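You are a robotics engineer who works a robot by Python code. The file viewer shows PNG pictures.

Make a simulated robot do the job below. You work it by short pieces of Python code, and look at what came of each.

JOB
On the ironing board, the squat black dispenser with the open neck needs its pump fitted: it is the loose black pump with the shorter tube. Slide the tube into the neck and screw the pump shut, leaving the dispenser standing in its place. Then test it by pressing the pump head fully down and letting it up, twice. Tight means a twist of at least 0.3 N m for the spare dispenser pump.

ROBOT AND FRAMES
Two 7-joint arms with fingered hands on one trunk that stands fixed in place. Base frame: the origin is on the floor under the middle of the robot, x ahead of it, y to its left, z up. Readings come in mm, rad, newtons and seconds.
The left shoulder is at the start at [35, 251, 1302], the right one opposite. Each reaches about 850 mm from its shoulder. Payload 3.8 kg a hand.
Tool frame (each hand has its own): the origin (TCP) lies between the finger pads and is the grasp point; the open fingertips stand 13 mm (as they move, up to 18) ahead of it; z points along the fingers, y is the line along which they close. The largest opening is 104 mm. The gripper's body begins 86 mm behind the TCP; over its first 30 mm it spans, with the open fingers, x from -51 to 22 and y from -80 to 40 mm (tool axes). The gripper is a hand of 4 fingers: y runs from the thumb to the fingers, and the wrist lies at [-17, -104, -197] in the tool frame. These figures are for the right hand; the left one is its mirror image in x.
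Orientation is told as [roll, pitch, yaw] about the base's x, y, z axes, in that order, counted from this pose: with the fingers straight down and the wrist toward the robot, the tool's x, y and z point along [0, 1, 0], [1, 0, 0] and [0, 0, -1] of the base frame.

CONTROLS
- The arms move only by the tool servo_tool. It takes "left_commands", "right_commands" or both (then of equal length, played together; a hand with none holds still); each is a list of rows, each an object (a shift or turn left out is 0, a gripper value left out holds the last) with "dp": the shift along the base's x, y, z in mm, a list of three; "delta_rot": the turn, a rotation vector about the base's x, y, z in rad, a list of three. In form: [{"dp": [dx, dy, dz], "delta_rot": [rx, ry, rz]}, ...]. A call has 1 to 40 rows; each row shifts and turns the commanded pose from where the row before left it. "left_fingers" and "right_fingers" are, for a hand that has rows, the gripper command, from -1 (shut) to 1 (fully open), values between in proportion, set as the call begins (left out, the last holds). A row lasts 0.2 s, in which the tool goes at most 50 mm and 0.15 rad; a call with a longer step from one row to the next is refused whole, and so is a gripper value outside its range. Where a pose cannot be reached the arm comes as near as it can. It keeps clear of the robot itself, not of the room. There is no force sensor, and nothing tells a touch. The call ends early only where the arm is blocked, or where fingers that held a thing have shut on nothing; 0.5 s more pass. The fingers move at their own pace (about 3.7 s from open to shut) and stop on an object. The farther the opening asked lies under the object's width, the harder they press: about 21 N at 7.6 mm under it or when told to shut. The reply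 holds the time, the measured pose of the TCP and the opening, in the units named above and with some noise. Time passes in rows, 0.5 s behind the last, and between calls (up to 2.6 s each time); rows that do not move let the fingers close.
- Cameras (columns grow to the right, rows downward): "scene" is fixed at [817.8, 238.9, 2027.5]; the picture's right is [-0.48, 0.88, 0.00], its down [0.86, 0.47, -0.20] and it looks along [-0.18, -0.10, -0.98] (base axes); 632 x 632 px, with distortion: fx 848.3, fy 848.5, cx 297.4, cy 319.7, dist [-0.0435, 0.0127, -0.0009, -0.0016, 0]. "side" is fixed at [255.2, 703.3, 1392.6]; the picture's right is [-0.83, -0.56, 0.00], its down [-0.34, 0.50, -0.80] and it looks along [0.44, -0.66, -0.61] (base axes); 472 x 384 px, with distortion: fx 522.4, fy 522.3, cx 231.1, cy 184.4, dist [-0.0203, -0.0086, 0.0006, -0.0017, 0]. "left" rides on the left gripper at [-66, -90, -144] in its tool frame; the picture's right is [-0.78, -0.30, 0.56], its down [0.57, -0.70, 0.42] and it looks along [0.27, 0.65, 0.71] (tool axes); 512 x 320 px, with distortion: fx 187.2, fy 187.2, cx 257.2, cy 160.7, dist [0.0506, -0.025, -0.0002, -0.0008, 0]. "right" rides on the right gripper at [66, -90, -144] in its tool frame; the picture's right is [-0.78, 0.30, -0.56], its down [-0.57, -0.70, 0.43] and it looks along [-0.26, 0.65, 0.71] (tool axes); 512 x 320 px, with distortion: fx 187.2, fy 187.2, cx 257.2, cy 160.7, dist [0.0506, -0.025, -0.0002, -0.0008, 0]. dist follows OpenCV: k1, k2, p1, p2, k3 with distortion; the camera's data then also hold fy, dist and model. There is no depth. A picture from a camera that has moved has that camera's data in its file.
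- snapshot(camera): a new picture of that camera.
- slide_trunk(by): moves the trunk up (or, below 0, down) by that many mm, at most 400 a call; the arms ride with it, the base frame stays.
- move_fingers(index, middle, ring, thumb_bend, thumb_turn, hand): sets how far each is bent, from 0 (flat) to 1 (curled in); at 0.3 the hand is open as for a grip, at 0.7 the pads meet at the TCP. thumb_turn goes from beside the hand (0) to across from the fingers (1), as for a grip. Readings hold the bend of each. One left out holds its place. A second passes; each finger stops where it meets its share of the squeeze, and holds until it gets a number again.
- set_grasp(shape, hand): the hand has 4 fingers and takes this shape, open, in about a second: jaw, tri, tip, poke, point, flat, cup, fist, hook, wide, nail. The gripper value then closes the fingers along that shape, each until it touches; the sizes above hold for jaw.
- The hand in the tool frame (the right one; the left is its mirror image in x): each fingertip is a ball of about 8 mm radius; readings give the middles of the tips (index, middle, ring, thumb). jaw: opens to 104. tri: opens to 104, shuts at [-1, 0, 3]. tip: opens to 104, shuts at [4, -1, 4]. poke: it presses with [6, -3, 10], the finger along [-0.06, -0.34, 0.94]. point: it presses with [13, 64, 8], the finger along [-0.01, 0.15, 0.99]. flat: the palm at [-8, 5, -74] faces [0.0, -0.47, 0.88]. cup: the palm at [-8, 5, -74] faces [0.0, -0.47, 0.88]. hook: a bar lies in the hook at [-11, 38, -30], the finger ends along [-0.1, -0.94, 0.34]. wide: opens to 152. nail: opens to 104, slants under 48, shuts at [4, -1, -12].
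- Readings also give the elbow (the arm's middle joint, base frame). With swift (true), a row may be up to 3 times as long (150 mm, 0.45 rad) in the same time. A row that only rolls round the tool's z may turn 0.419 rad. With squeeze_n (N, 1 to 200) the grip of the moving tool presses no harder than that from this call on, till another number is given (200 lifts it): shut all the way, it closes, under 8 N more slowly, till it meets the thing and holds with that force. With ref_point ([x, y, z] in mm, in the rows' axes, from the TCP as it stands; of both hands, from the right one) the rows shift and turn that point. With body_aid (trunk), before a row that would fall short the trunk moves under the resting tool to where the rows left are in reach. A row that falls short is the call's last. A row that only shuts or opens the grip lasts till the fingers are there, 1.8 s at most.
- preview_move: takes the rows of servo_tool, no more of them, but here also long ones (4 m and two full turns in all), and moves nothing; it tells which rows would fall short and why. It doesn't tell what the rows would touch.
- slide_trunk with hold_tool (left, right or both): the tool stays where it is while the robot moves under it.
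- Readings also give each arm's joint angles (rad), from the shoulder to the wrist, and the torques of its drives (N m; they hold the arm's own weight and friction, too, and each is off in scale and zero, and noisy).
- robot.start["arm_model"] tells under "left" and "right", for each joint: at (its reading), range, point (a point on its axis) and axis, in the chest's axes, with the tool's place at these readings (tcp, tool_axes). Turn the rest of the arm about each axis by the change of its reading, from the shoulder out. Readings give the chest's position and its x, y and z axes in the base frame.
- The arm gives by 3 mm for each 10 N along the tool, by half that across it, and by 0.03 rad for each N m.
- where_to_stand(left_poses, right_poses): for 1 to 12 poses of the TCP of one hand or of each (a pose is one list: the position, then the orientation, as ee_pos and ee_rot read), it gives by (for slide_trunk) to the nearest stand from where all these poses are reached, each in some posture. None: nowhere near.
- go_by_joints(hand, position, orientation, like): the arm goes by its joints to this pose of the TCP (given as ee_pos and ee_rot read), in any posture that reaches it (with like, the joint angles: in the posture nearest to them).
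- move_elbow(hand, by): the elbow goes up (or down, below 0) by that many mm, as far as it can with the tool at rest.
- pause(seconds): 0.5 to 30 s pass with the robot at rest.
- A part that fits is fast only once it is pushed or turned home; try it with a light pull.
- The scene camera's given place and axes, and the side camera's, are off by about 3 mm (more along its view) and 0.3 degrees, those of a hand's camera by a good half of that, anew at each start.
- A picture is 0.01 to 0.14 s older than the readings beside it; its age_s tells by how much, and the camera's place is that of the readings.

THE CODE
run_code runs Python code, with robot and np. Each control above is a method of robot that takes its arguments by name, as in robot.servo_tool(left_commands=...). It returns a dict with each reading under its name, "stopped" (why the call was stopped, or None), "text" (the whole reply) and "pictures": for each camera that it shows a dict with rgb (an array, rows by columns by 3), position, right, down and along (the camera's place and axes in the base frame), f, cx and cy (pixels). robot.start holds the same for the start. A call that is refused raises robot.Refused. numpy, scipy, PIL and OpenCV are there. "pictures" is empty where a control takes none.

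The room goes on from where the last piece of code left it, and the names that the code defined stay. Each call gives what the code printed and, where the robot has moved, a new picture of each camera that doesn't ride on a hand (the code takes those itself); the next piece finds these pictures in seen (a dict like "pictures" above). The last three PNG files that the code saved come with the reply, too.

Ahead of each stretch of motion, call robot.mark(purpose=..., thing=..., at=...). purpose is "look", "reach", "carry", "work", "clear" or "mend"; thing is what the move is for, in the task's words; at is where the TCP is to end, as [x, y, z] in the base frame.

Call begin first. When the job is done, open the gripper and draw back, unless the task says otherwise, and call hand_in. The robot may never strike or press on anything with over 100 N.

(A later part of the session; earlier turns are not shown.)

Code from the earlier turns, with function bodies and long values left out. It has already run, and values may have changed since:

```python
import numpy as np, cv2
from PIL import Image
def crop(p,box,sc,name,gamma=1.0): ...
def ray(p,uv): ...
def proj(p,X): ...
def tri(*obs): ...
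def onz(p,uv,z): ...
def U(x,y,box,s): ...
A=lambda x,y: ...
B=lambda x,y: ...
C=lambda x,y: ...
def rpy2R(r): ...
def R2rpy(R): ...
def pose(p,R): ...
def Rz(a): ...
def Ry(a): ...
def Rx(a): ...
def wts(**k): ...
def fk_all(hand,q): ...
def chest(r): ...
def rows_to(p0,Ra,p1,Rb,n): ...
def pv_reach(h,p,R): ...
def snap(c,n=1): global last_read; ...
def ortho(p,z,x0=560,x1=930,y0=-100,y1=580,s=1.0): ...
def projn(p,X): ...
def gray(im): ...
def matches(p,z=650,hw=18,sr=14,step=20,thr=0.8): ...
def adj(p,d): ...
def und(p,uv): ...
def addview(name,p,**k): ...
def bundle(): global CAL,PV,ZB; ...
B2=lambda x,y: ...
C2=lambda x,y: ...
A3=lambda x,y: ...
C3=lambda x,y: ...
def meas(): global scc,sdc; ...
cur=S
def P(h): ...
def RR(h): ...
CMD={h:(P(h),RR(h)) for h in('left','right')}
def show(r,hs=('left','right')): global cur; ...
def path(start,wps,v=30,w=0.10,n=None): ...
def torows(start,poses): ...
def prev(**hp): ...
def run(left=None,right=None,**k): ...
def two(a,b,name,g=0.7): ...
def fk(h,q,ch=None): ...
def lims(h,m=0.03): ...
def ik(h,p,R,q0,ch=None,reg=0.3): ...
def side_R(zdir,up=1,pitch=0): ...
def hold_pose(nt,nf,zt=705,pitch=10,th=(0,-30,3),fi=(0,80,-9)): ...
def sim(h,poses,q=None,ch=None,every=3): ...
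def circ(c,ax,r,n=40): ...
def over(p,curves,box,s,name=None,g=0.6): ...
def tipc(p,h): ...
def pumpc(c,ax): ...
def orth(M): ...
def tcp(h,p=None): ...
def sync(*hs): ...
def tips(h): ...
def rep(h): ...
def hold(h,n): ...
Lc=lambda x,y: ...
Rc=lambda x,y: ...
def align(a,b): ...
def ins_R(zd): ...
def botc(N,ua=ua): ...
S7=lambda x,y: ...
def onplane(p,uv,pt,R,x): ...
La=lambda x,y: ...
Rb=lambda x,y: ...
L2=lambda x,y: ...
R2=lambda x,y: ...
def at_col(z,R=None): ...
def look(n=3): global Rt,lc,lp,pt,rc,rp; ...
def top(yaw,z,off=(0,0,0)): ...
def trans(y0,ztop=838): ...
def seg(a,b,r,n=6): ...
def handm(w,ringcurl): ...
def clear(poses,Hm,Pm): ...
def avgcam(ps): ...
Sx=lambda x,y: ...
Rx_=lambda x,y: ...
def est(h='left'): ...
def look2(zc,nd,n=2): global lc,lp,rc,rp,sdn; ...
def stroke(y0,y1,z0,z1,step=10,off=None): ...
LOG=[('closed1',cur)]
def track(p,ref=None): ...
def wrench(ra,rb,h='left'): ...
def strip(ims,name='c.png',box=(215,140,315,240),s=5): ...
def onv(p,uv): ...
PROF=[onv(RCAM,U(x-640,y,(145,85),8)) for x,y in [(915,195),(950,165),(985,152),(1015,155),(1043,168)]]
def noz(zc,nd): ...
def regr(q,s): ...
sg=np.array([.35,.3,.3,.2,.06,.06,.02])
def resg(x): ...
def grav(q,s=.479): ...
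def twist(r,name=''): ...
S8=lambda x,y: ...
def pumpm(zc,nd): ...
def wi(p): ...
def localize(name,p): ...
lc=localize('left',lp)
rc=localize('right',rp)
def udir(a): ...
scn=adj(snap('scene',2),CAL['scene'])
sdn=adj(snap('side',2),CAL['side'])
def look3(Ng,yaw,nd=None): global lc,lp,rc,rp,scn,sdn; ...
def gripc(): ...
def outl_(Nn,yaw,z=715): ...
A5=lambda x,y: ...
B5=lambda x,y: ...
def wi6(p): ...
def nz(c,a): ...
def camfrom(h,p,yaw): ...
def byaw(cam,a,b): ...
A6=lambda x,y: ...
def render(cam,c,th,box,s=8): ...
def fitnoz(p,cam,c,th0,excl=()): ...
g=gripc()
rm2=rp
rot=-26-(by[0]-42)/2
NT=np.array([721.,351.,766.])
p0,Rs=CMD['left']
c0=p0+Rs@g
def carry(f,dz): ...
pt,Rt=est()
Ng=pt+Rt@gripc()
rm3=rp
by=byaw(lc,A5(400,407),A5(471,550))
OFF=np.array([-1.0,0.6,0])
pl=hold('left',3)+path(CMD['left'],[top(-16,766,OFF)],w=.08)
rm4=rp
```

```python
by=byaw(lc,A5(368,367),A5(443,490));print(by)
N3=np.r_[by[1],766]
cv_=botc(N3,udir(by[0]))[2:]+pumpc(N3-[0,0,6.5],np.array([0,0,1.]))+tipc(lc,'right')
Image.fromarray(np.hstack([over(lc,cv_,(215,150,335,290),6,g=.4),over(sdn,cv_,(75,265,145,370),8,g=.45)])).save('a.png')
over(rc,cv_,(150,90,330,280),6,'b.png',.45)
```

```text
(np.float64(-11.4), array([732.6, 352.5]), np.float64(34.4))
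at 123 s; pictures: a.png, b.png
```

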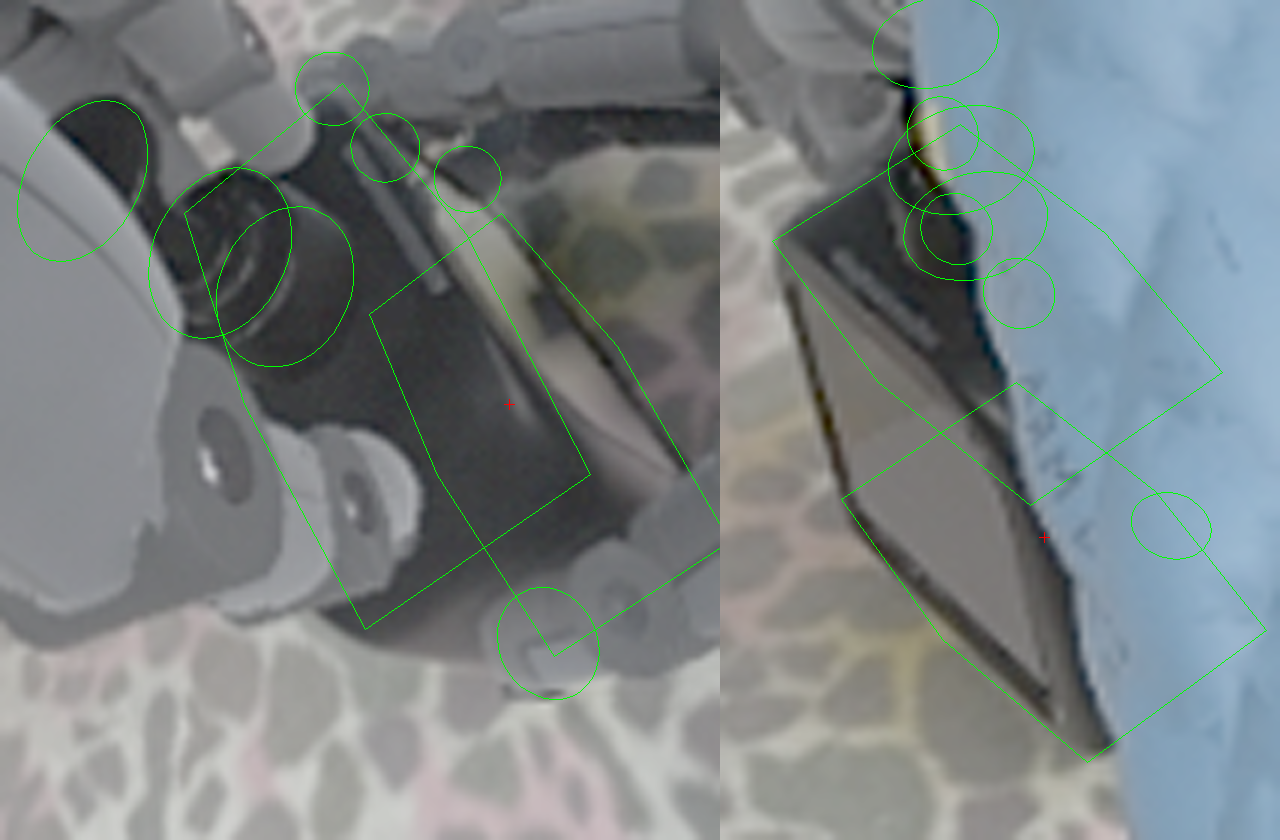

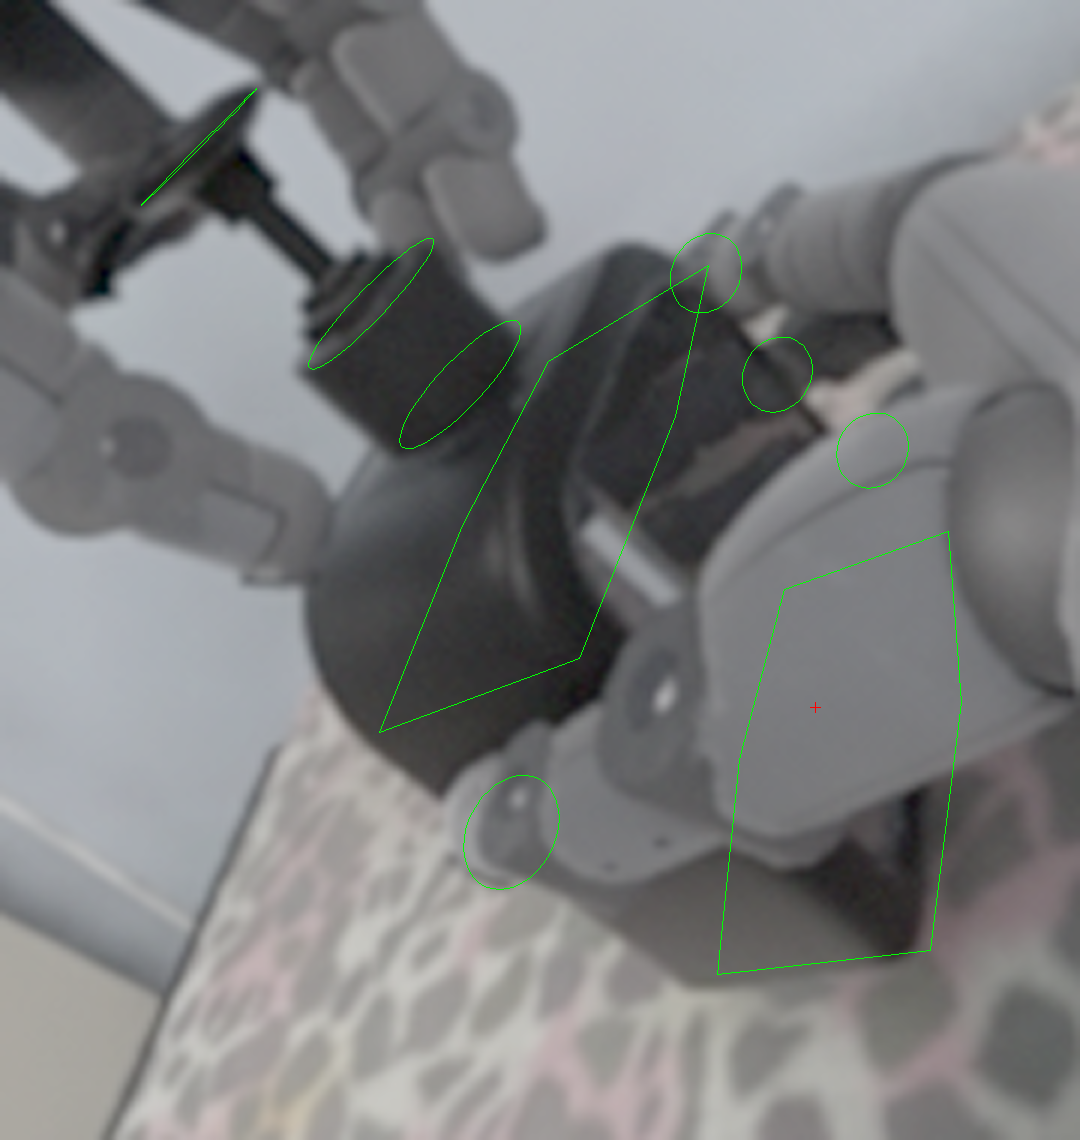

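```python
N=np.array([732.,353.2,766.]);r7pre=rp
CMD['left']=(np.array([720.5,351.7,766.2]),CMD['left'][1])
robot.mark(purpose='work',thing='screw the pump tight',at=[732,353,766])
pl=path(CMD['left'],[top(-8,766,OFF)],n=4)
print(prev(left=pl+stroke(-8,-50,766,766)).split('\n')[0])
run(left=pl);rep('left');twist(cur)
run(left=hold('left',8),left_fingers=-1,squeeze_n=200);LOG.append(('closed7',cur));rep('left');twist(cur);gc=gripc()
print(cur['right_fingertips'],cur['right_joint torques'])
if 16<cur['left_width']<30 and abs(gc[0])<4:
    run(left=stroke(-8,-30,766,766,step=5));rep('left');LOG.append(('7a',cur));twist(cur);gripc()
print(cur['right_fingertips'],cur['right_joint torques'])
look3(N,-12,112);r7a=rp
```

```text
every row is in reach
t 123.9 stopped None
left [730.5, 354.1, 766.6] [-0.1  0.2 -8.4] w 46.5 q [2.246, 1.066, -1.424, 1.639, 1.405, -1.283, 0.449] elbow [369.2, 520.4, 880.2] 
   bend [0.52, 0.52, 0.95, 0.52, 1.0] tips [[-10.4, 31.0, 4.4], [10.3, 30.9, 3.8], [29.4, -7.2, -54.5], [-0.3, -32.1, 3.2]] tq [12.53, -2.11, 10.54, -0.18, -0.42, 0.59, 0.02]
chest [182.4, 2.1, 848.5] [0.4787, 0.0018, 0.878] [0.0, 756.0]
  * left joints allow a turn about the tool's z of [1.571, -2.443]
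left err [-1.  -0.2  0.6] [-0.08  0.24 -0.42]
left cam tcp [732.6 355.3 764.9] err [ 1.   1.  -1.1] [-0.04  0.12 -0.39]
 d [ 0.41 -0.19  0.43  0.3  -0.11 -0.07 -0.04] F tool [ 0.2 -0.6 -0.9] T [-0.002  0.03   0.017] sd Tz 0.034
t 127.0 stopped None
left [730.8, 354.4, 766.9] [-0.1  0.2 -8.4] w 20.1 q [2.246, 1.066, -1.424, 1.637, 1.405, -1.281, 0.447] elbow [369.2, 520.4, 880.2] 
   bend [0.62, 0.64, 1.0, 0.6, 1.0] tips [[-7.7, 17.9, 4.2], [10.8, 16.2, 3.2], [31.3, -4.4, -64.6], [-0.5, -20.8, 2.8]] tq [11.98, -1.78, 10.38, -0.2, -0.49, 0.62, 0.05]
chest [182.4, 2.1, 848.5] [0.4787, 0.0018, 0.878] [0.0, 756.0]
  * left joints allow a turn about the tool's z of [1.571, -2.443]
left err [-0.7  0.1  0.9] [-0.08  0.24 -0.42]
left cam tcp [732.8 355.5 765.2] err [ 1.3  1.2 -0.8] [-0.05  0.06 -0.42]
 d [-0.15  0.14  0.27  0.27 -0.18 -0.05 -0.01] F tool [ 0.4 -0.1 -0.1] T [-0.027  0.025 -0.024] sd Tz 0.034
grip centre [-0.1 -0.7] 20.1
[[14.5, 77.2, -6.7], [-11.5, 75.2, 0.8], [-35.9, 70.1, -3.4], [4.0, -32.5, 6.2]] [15.19, -3.83, 6.88, 2.33, -0.95, 0.09, -0.08]
t 128.8 stopped None
left [732.1, 353.3, 767.6] [  0.1   0.1 -29.6] w 20.9 q [2.187, 1.052, -1.347, 1.501, 1.641, -1.255, -0.058] elbow [376.5, 515.7, 869.8] 
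   bend [0.61, 0.67, 1.0, 0.6, 0.98] tips [[-9.5, 19.8, 4.2], [11.2, 14.3, 3.5], [31.3, -4.4, -64.6], [-5.2, -20.7, 3.0]] tq [12.04, -2.92, 10.51, 1.01, 1.02, 0.57, -0.04]
chest [182.5, 2.1, 848.5] [0.4787, 0.0018, 0.8779] [0.0, 756.0]
  * left joints allow a turn about the tool's z of [1.222, -2.793]
left err [ 0.1 -1.1  1.6] [0.08 0.02 0.44]
left cam tcp [732.4 355.3 767. ] err [0.4 0.9 1. ] [ 0.06 -0.17  0.31]
 d [-0.39 -1.49  0.51  1.19  0.87 -0.13 -0.1 ] F tool [-3.4 -0.5 -0.3] T [-0.004 -0.01   0.276] sd Tz 0.034
grip centre [-3.7 -0.1] 20.7
[[14.5, 77.2, -6.7], [-11.5, 75.2, 0.8], [-35.9, 70.1, -3.4], [4.0, -32.5, 6.2]] [14.83, -4.51, 7.04, 2.86, -1.02, 0.49, -0.11]
left 188 [ 1.9 -0.3  1.  -0.2  0.2  0.7] tcp [732.  353.9 765.4]
right 80 [-1.7  0.7  1.3 -1.8  1.9 -1.2] tcp [705.4 349.9 706.5]
at 129 s; pictures: scene, side, a.png, b.png, c.png
```

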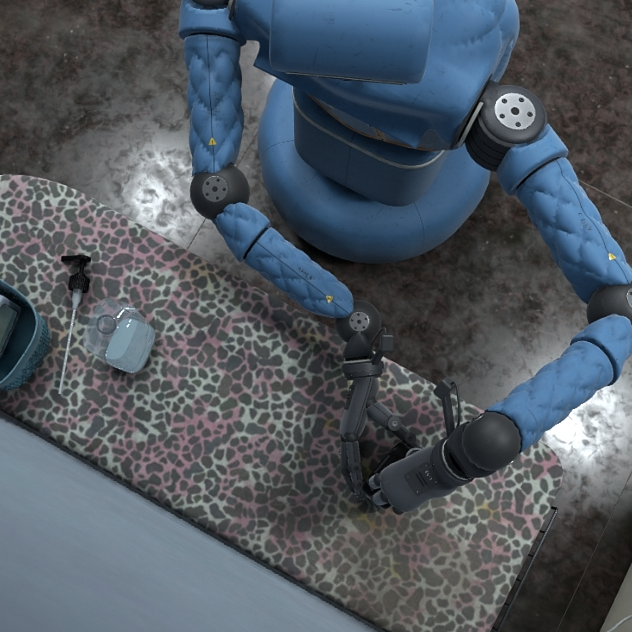

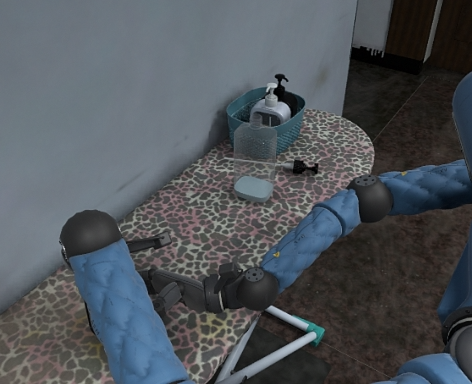

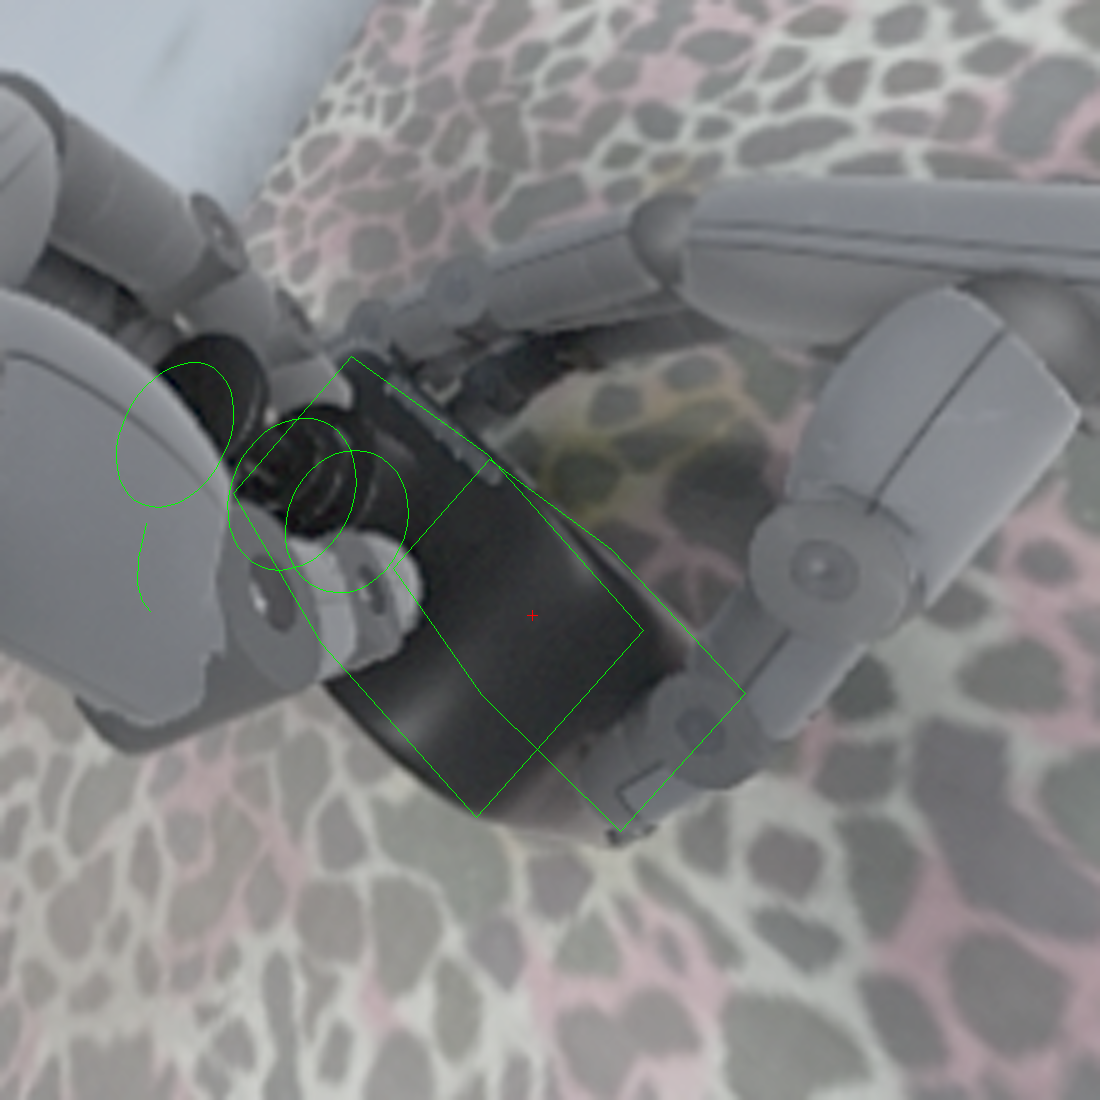

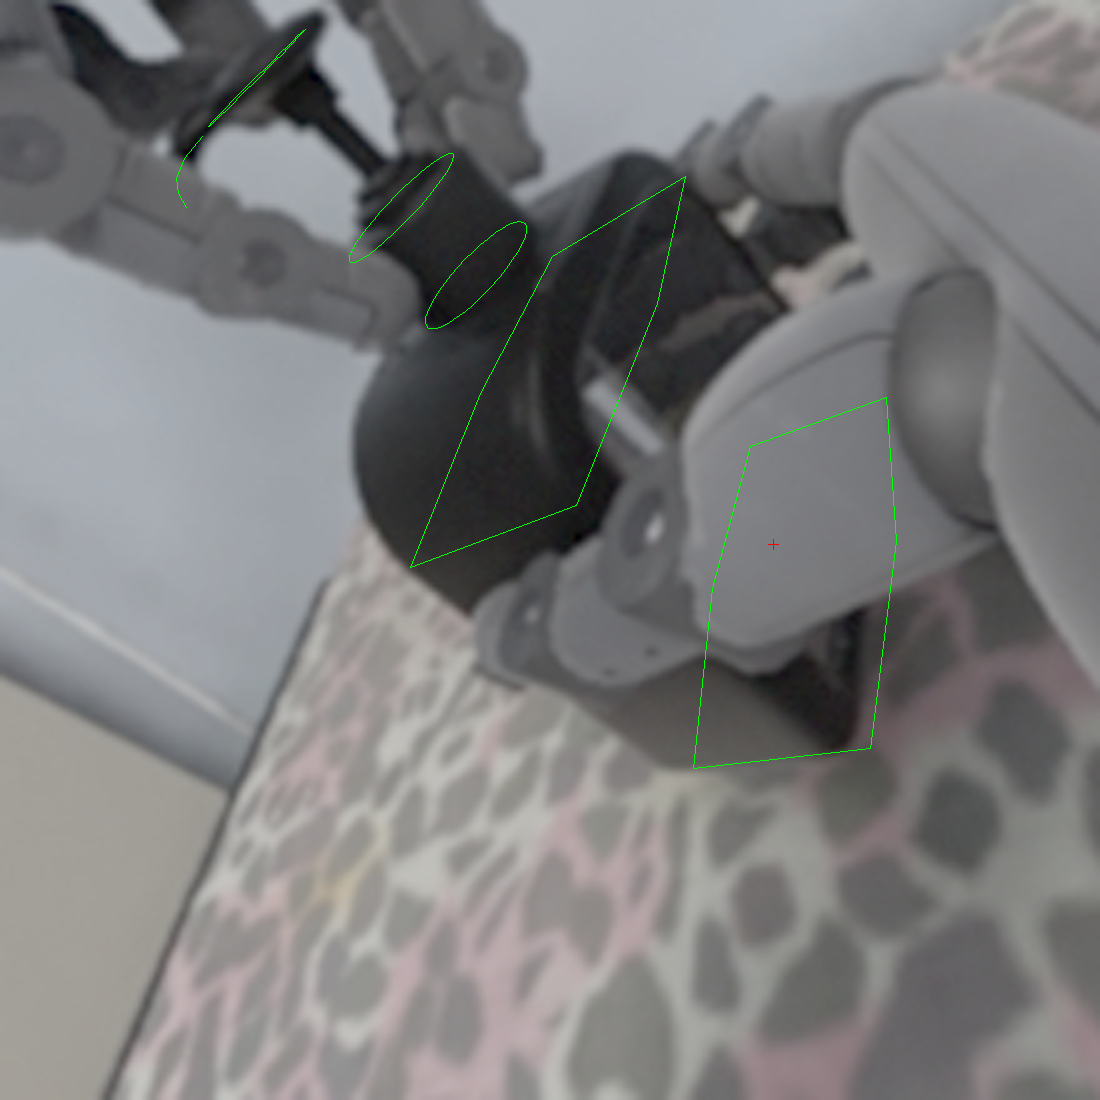

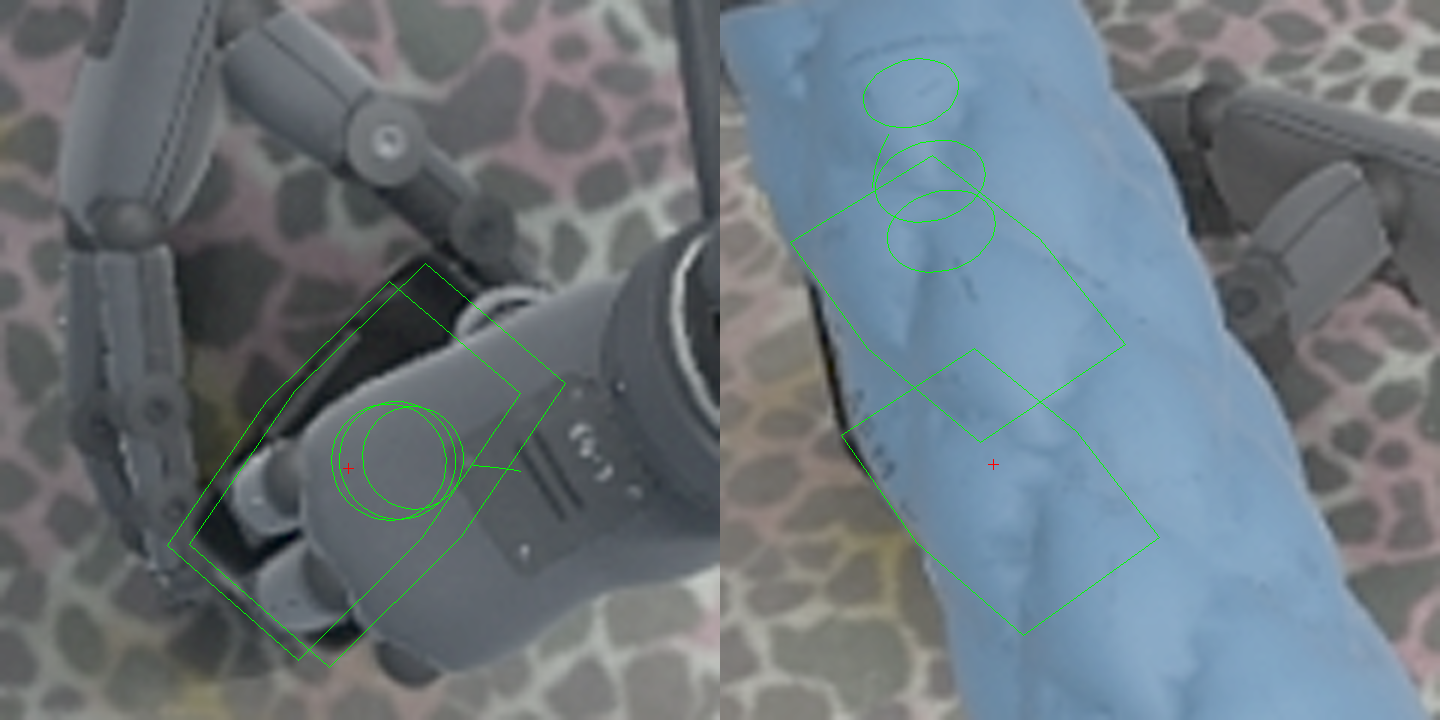

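```python
look3(N,-11.5,113)
twist(cur)
Image.fromarray(np.vstack([cv2.resize(lp['rgb'],None,fx=2,fy=2),cv2.resize(rp['rgb'],None,fx=2,fy=2)])).save('a.png')
before=dict(l=lp,r=rp,s=scn,d=sdn)
```

```text
left 188 [ 1.9 -0.3  1.  -0.2  0.2  0.7] tcp [732.  353.9 765.4]
right 80 [-1.6  0.7  1.3 -1.7  1.9 -1.2] tcp [705.4 349.9 706.5]
 d [-0.39 -1.49  0.51  1.19  0.87 -0.13 -0.1 ] F tool [-3.4 -0.5 -0.3] T [-0.004 -0.01   0.276] sd Tz 0.034
at 129 s; pictures: b.png, c.png, a.png
```

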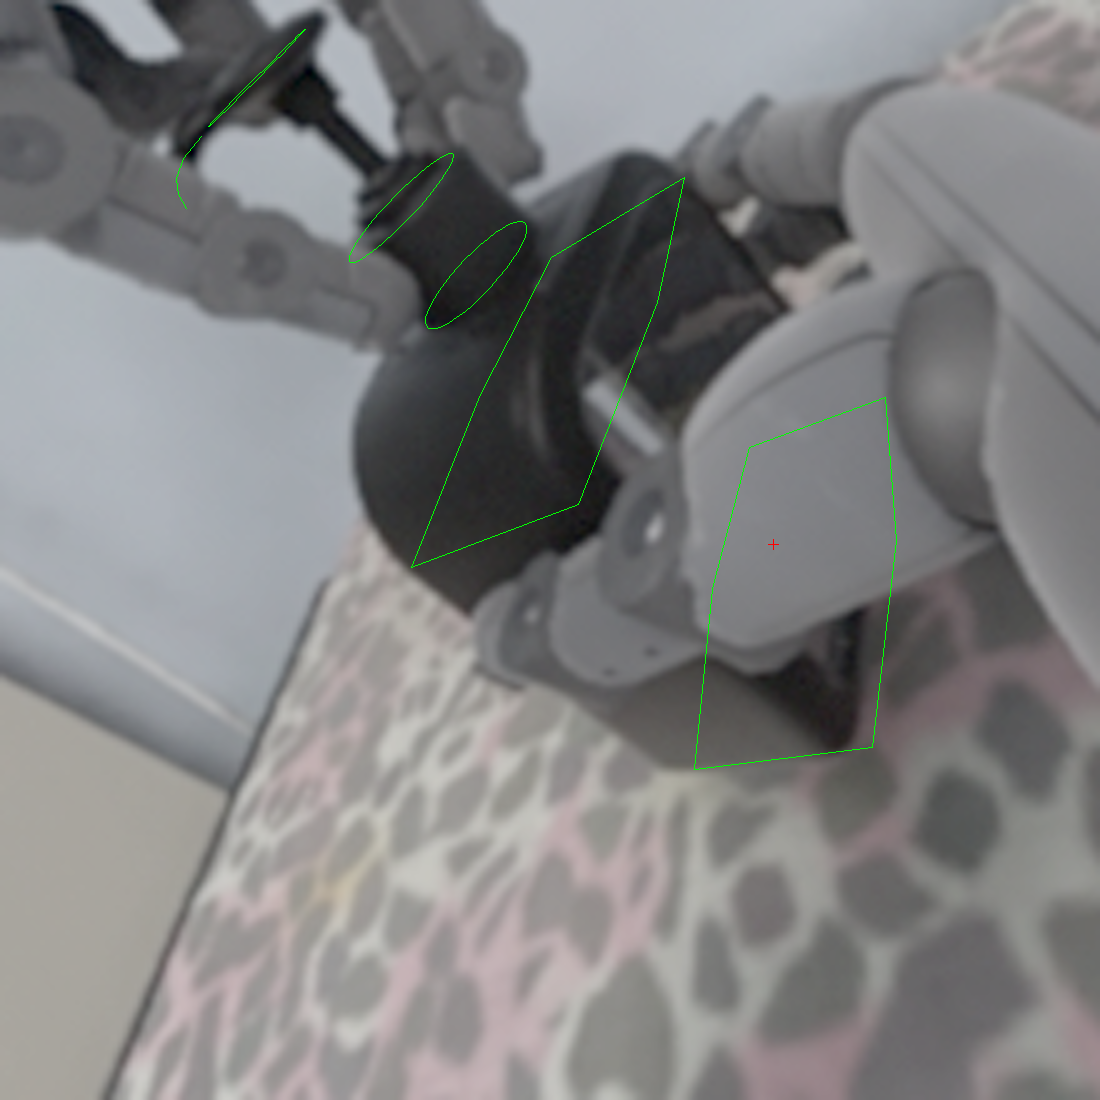

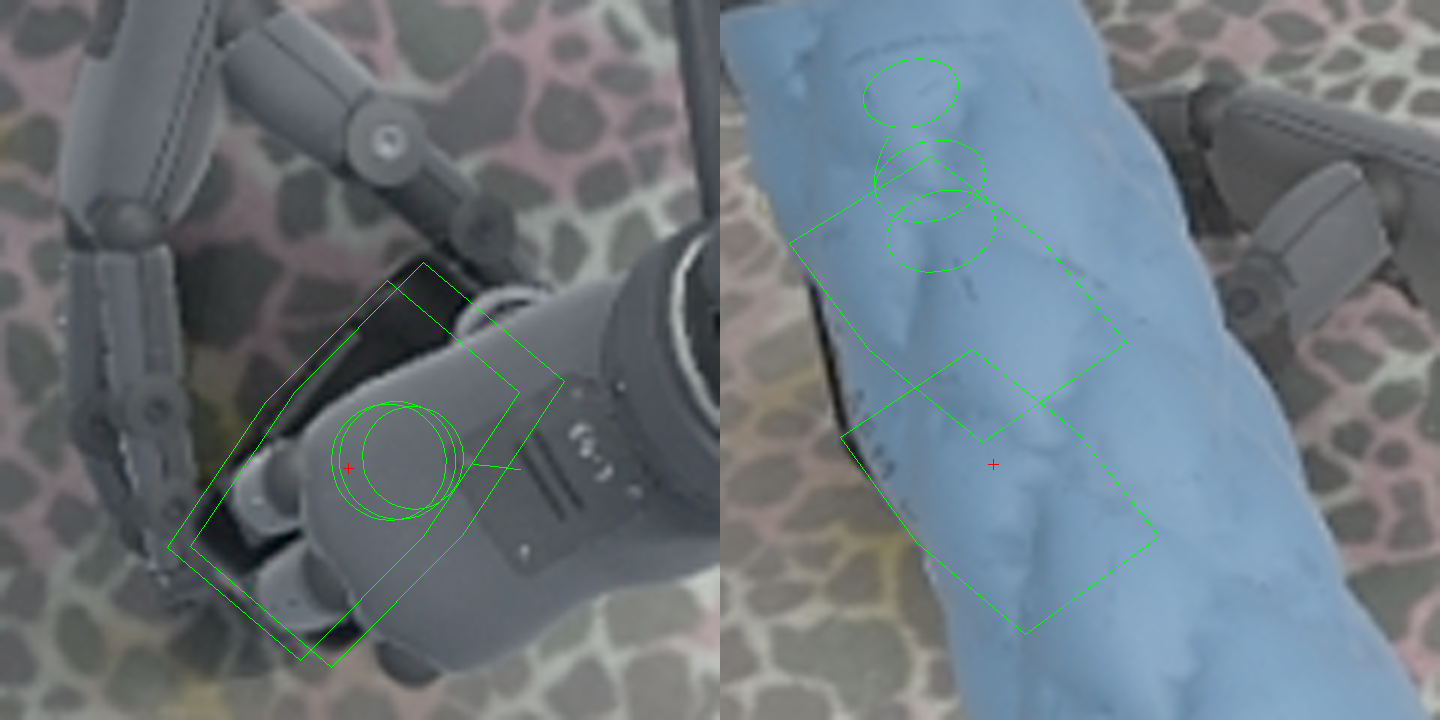

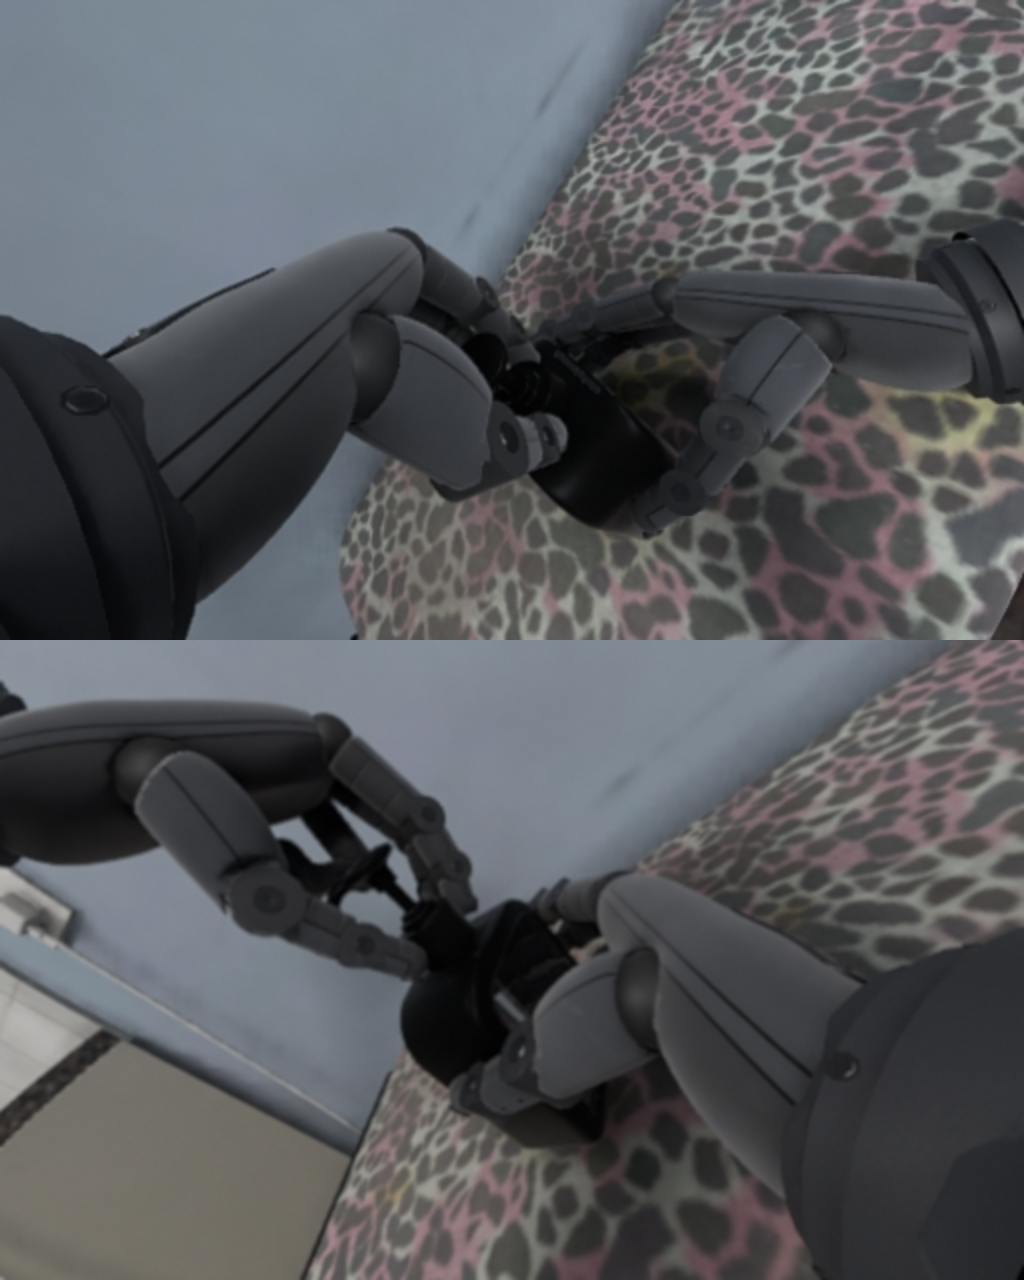

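```python
robot.mark(purpose='work',thing='black pump with the shorter tube',at=top(-44,766,OFF)[0].tolist())
r=run(left=stroke(-30,-44,766,766,step=4));r7b=r
show(r,['right'])
twist(cur,'7b');gripc()
look3(N,-11.5,113)
twist(last_read) if 'left_joint torques' in last_read else print(last_read.keys())
```

```text
t 130.5 stopped None
left [732.9, 353.9, 767.9] [  0.1  -0.5 -44.1] w 13.9 q [2.171, 1.012, -1.326, 1.367, 1.81, -1.302, -0.403] elbow [386.1, 509.0, 872.1] 
   bend [0.59, 0.71, 1.0, 0.63, 1.0] tips [[-8.1, 19.6, 4.6], [11.1, 7.2, 1.6], [31.3, -4.4, -64.6], [4.2, -15.4, 2.2]] tq [12.11, -2.06, 9.44, 0.57, 1.23, -0.01, 0.03]
chest [182.3, 3.5, 848.9] [0.4778, 0.0018, 0.8785] [0.0, 756.0]
  * left joints allow a turn about the tool's z of [1.047, -2.967]
left err [ 0.6 -0.4  1.9] [-0.28 -0.37 -0.12]
t 130.5 stopped None
right [704.9, 349.8, 707.4] [ 79.1   0.  -17. ] w 95.9 q [1.794, -0.405, -1.621, 0.997, -0.12, -0.794, 3.002] elbow [466.3, -93.8, 763.4] 
   bend [0.17, 0.21, 0.25, 0.35, 0.97] tips [[14.5, 77.2, -6.7], [-11.5, 75.2, 0.8], [-35.5, 66.0, -1.6], [5.2, -31.2, 6.5]] tq [15.34, -2.13, 7.15, 1.48, -0.9, -0.11, -0.02]
chest [182.3, 3.5, 848.9] [0.4778, 0.0018, 0.8785] [0.0, 756.0]
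  * left joints allow a turn about the tool's z of [1.047, -2.967]
7b d [-0.78 -0.78 -0.32  0.55  0.77 -0.63 -0.03] F tool [-3.5 -1.3  0.6] T [-0.04  -0.027  0.184] sd Tz 0.034
grip centre [-6.9  0.4] 19.3
left 237 [ 0.5  1.1  0.2  0.8  0.9 -0.1] tcp [732.8 353.9 766.6]
right 81 [-0.4  0.2  0.5 -0.8  1.5  0.7] tcp [704.  350.5 706.7]
dict_keys(['stopped', 'text', 'taken', 'pictures'])
at 130 s; pictures: scene, side, a.png, b.png, c.png
```

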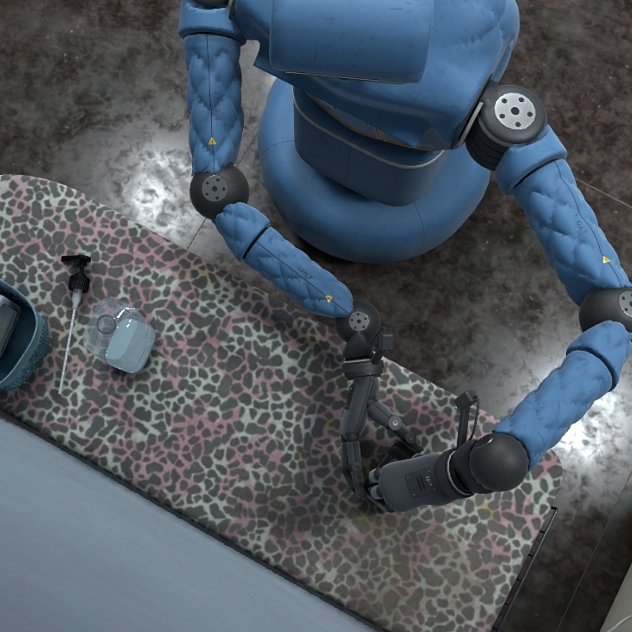

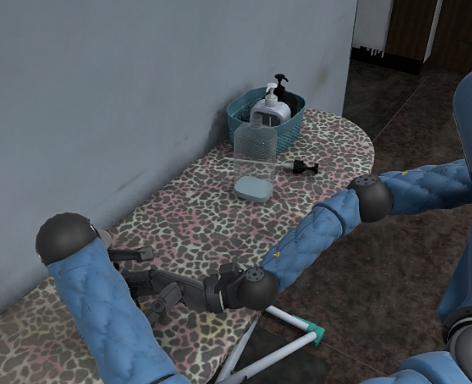

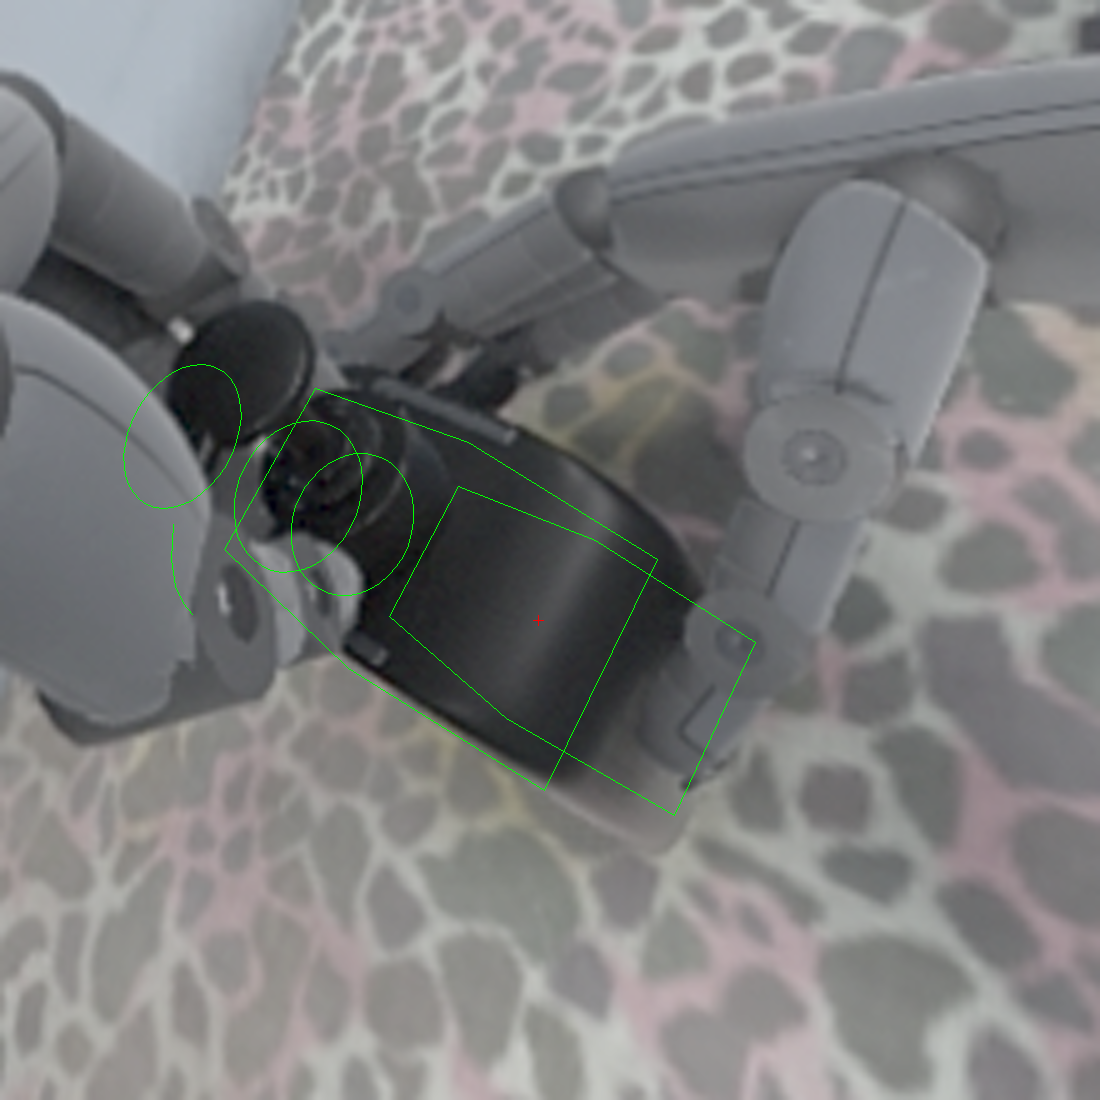

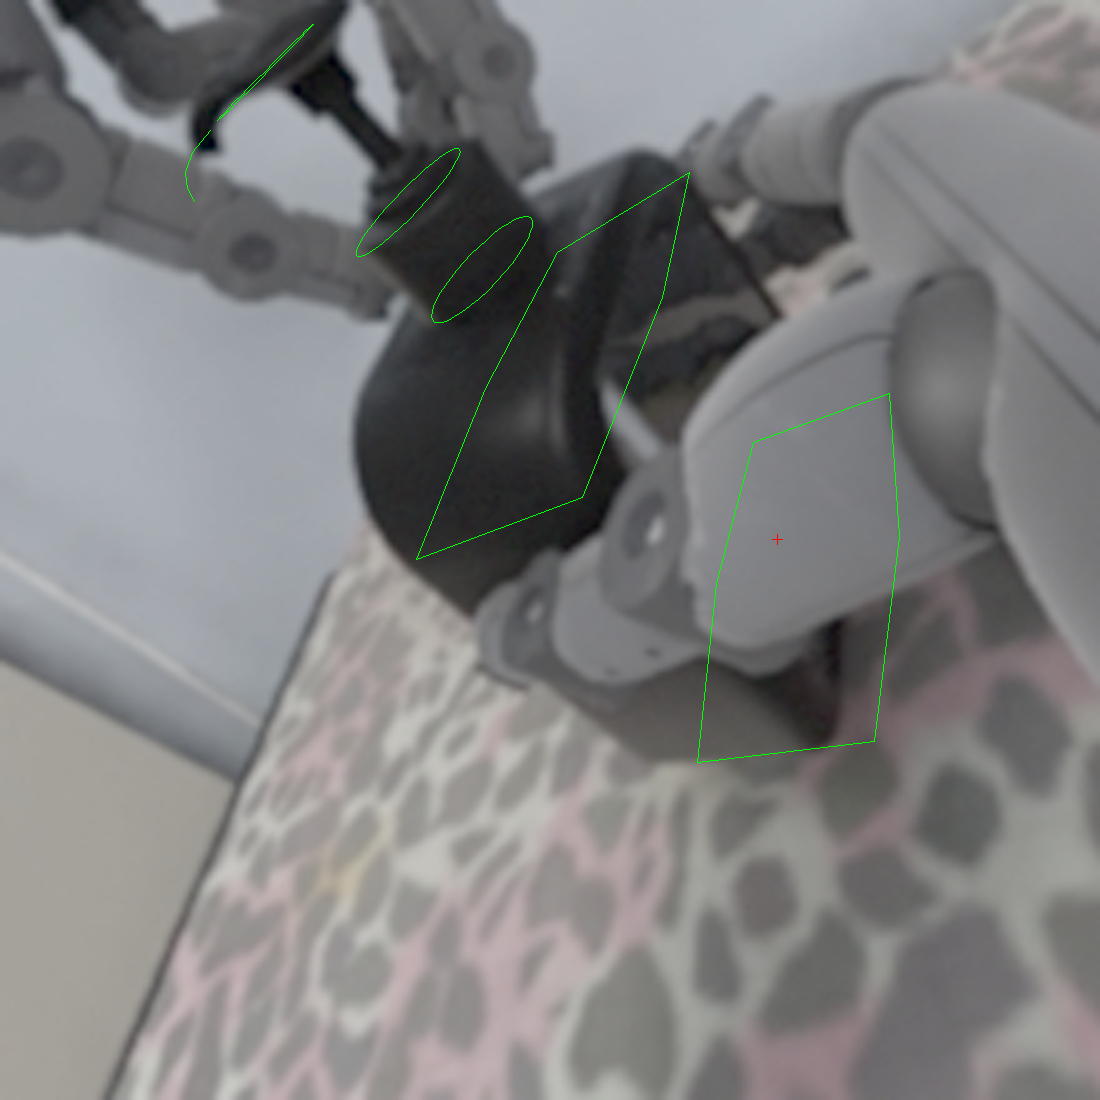

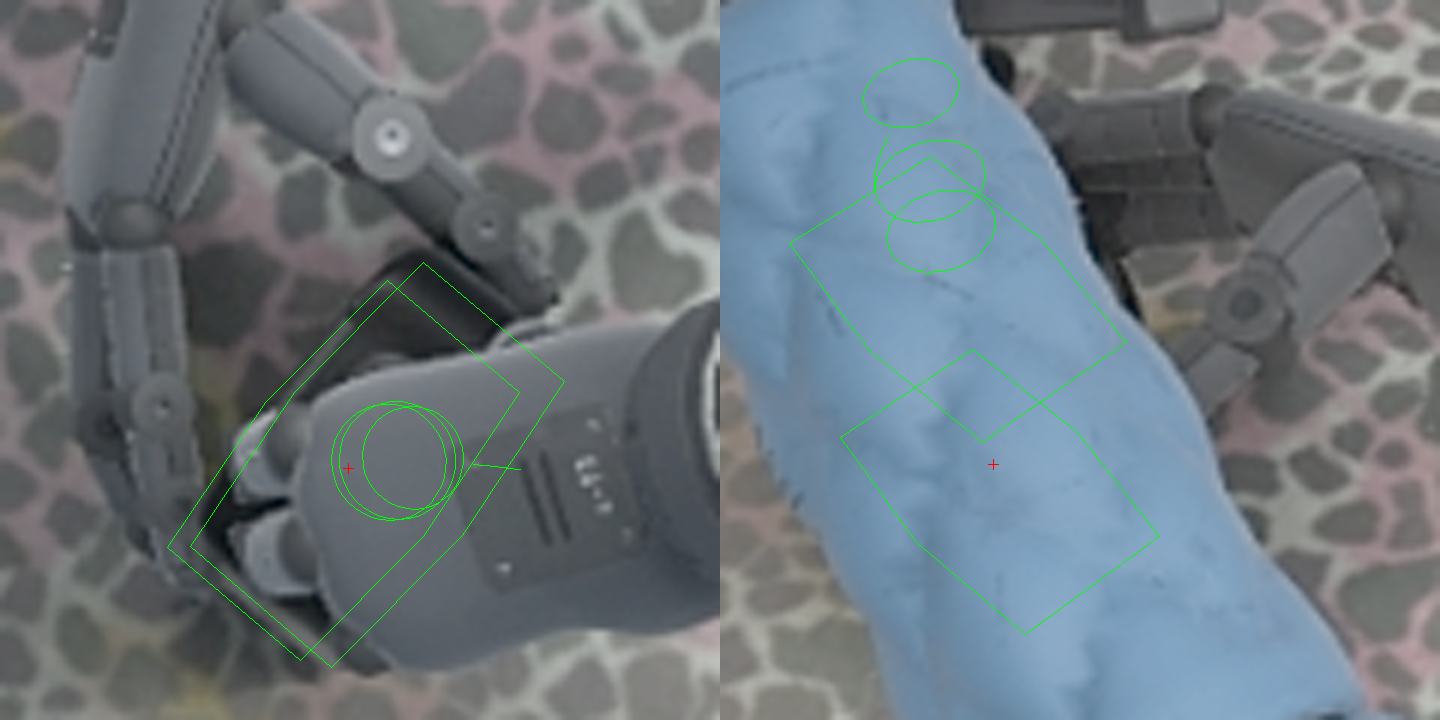

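```python
G=dict(globals())
rs={k:v for k,v in G.items() if isinstance(v,dict) and 'left_joint torques' in v}
seenc=set()
for k,v in sorted(rs.items(),key=lambda kv:kv[1]['clock']):
    if v['clock'] in seenc: continue
    seenc.add(v['clock'])
    print(k,v['clock'],v['left_ee_pos'],np.degrees(v['left_ee_rot']).round(0),v['left_shape'],v['left_width'],[t[:2] for t in v['left_fingertips']]);twist(v,'    ')
print([ (k,type(v).__name__,len(v)) for k,v in G.items() if isinstance(v,(list,dict)) and k not in rs and not k.startswith('_')])
print(sg,PROF)
```

```text
S 0.0 [345.5, 365.5, 1049.1] [-0.  0. -0.] jaw 103.7 [[-11.9, 58.2], [11.6, 60.2], [35.5, 59.0], [0.0, -60.3]]
     d [ 3.54  1.86  0.83 -0.88 -0.34  0.33  0.04] F tool [ 1.2  2.1 -3.1] T [ 0.17  -0.028 -0.01 ] sd Tz 0.033
r 130.5 [732.9, 353.9, 767.9] [  0.  -0. -44.] tri 13.9 [[-8.1, 19.6], [11.1, 7.2], [31.3, -4.4], [4.2, -15.4]]
     d [-0.78 -0.78 -0.32  0.55  0.77 -0.63 -0.03] F tool [-3.5 -1.3  0.6] T [-0.04  -0.027  0.184] sd Tz 0.034
[('seen', 'dict', 2), ('sc', 'dict', 12), ('sd', 'dict', 12), ('AM', 'dict', 2), ('W', 'dict', 2), ('pts', 'list', 0), ('pts4', 'list', 0), ('last_read', 'dict', 4), ('sc0', 'dict', 12), ('sd0', 'dict', 12), ('l0', 'dict', 12), ('r0', 'dict', 12), ('O', 'list', 4), ('VIEWS', 'list', 11), ('idx', 'dict', 4), ('CAL', 'dict', 4), ('PV', 'list', 11), ('scc', 'dict', 12), ('sdc', 'dict', 12), ('CMD', 'dict', 2), ('pl', 'list', 4), ('l1', 'dict', 12), ('r1', 'dict', 12), ('o', 'list', 4), ('e', 'list', 2), ('pr', 'list', 8), ('l2', 'dict', 12), ('r2', 'dict', 12), ('l3', 'dict', 12), ('r3', 'dict', 12), ('lc', 'dict', 12), ('r_', 'dict', 12), ('MT', 'dict', 2), ('pic', 'dict', 12), ('rd', 'list', 3), ('l4', 'dict', 12), ('l5', 'dict', 12), ('r5', 'dict', 12), ('rc', 'dict', 12), ('s5',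 'dict', 12), ('l6', 'dict', 12), ('r6', 'dict', 12), ('l7', 'dict', 12), ('r7', 'dict', 12), ('s7', 'dict', 12), ('s8', 'dict', 12), ('l8', 'dict', 12), ('r8', 'dict', 12), ('s9', 'dict', 12), ('l9', 'dict', 12), ('r9', 'dict', 12), ('l10', 'dict', 12), ('r10', 'dict', 12), ('cv_', 'list', 10), ('lp', 'dict', 12), ('rp', 'dict', 12), ('s', 'list', 11), ('sdn', 'dict', 12), ('scn', 'dict', 12), ('rA', 'dict', 12), ('rp0', 'dict', 12), ('lcb', 'dict', 12), ('RCAM', 'dict', 12), ('LOG', 'list', 32), ('bk', 'list', 9), ('rpo', 'dict', 12), ('LG', 'dict', 15), ('la', 'dict', 12), ('lb', 'dict', 12), ('sdc_', 'dict', 12), ('PROF', 'list', 5), ('free', 'list', 16), ('Y', 'list', 16), ('rpre', 'dict', 12), ('r5b', 'dict', 12), ('r5c', 'dict', 12), ('r6pre', 'dict', 12), ('RC6', 'dict', 12), ('r6c', 'dict', 12), ('r6a', 'dict', 12), ('HP', 'list', 9), ('r6b', 'dict', 12), ('rm2', 'dict', 12), ('rm3', 'dict', 12), ('rm4', 'dict', 12), ('rcm4', 'dict', 12), ('r7pre', 'dict', 12), ('r7a', 'dict', 12), ('before', 'dict', 4)]
[0.35 0.3  0.3  0.2  0.06 0.06 0.02] [(np.float64(14.5), np.float64(42.7)), (np.float64(19.7), np.float64(42.2)), (np.float64(23.4), np.float64(40.8)), (np.float64(25.4), np.float64(38.8)), (np.float64(26.5), np.float64(36.3))]
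at 130 s; pictures: none, as the robot has not moved
```

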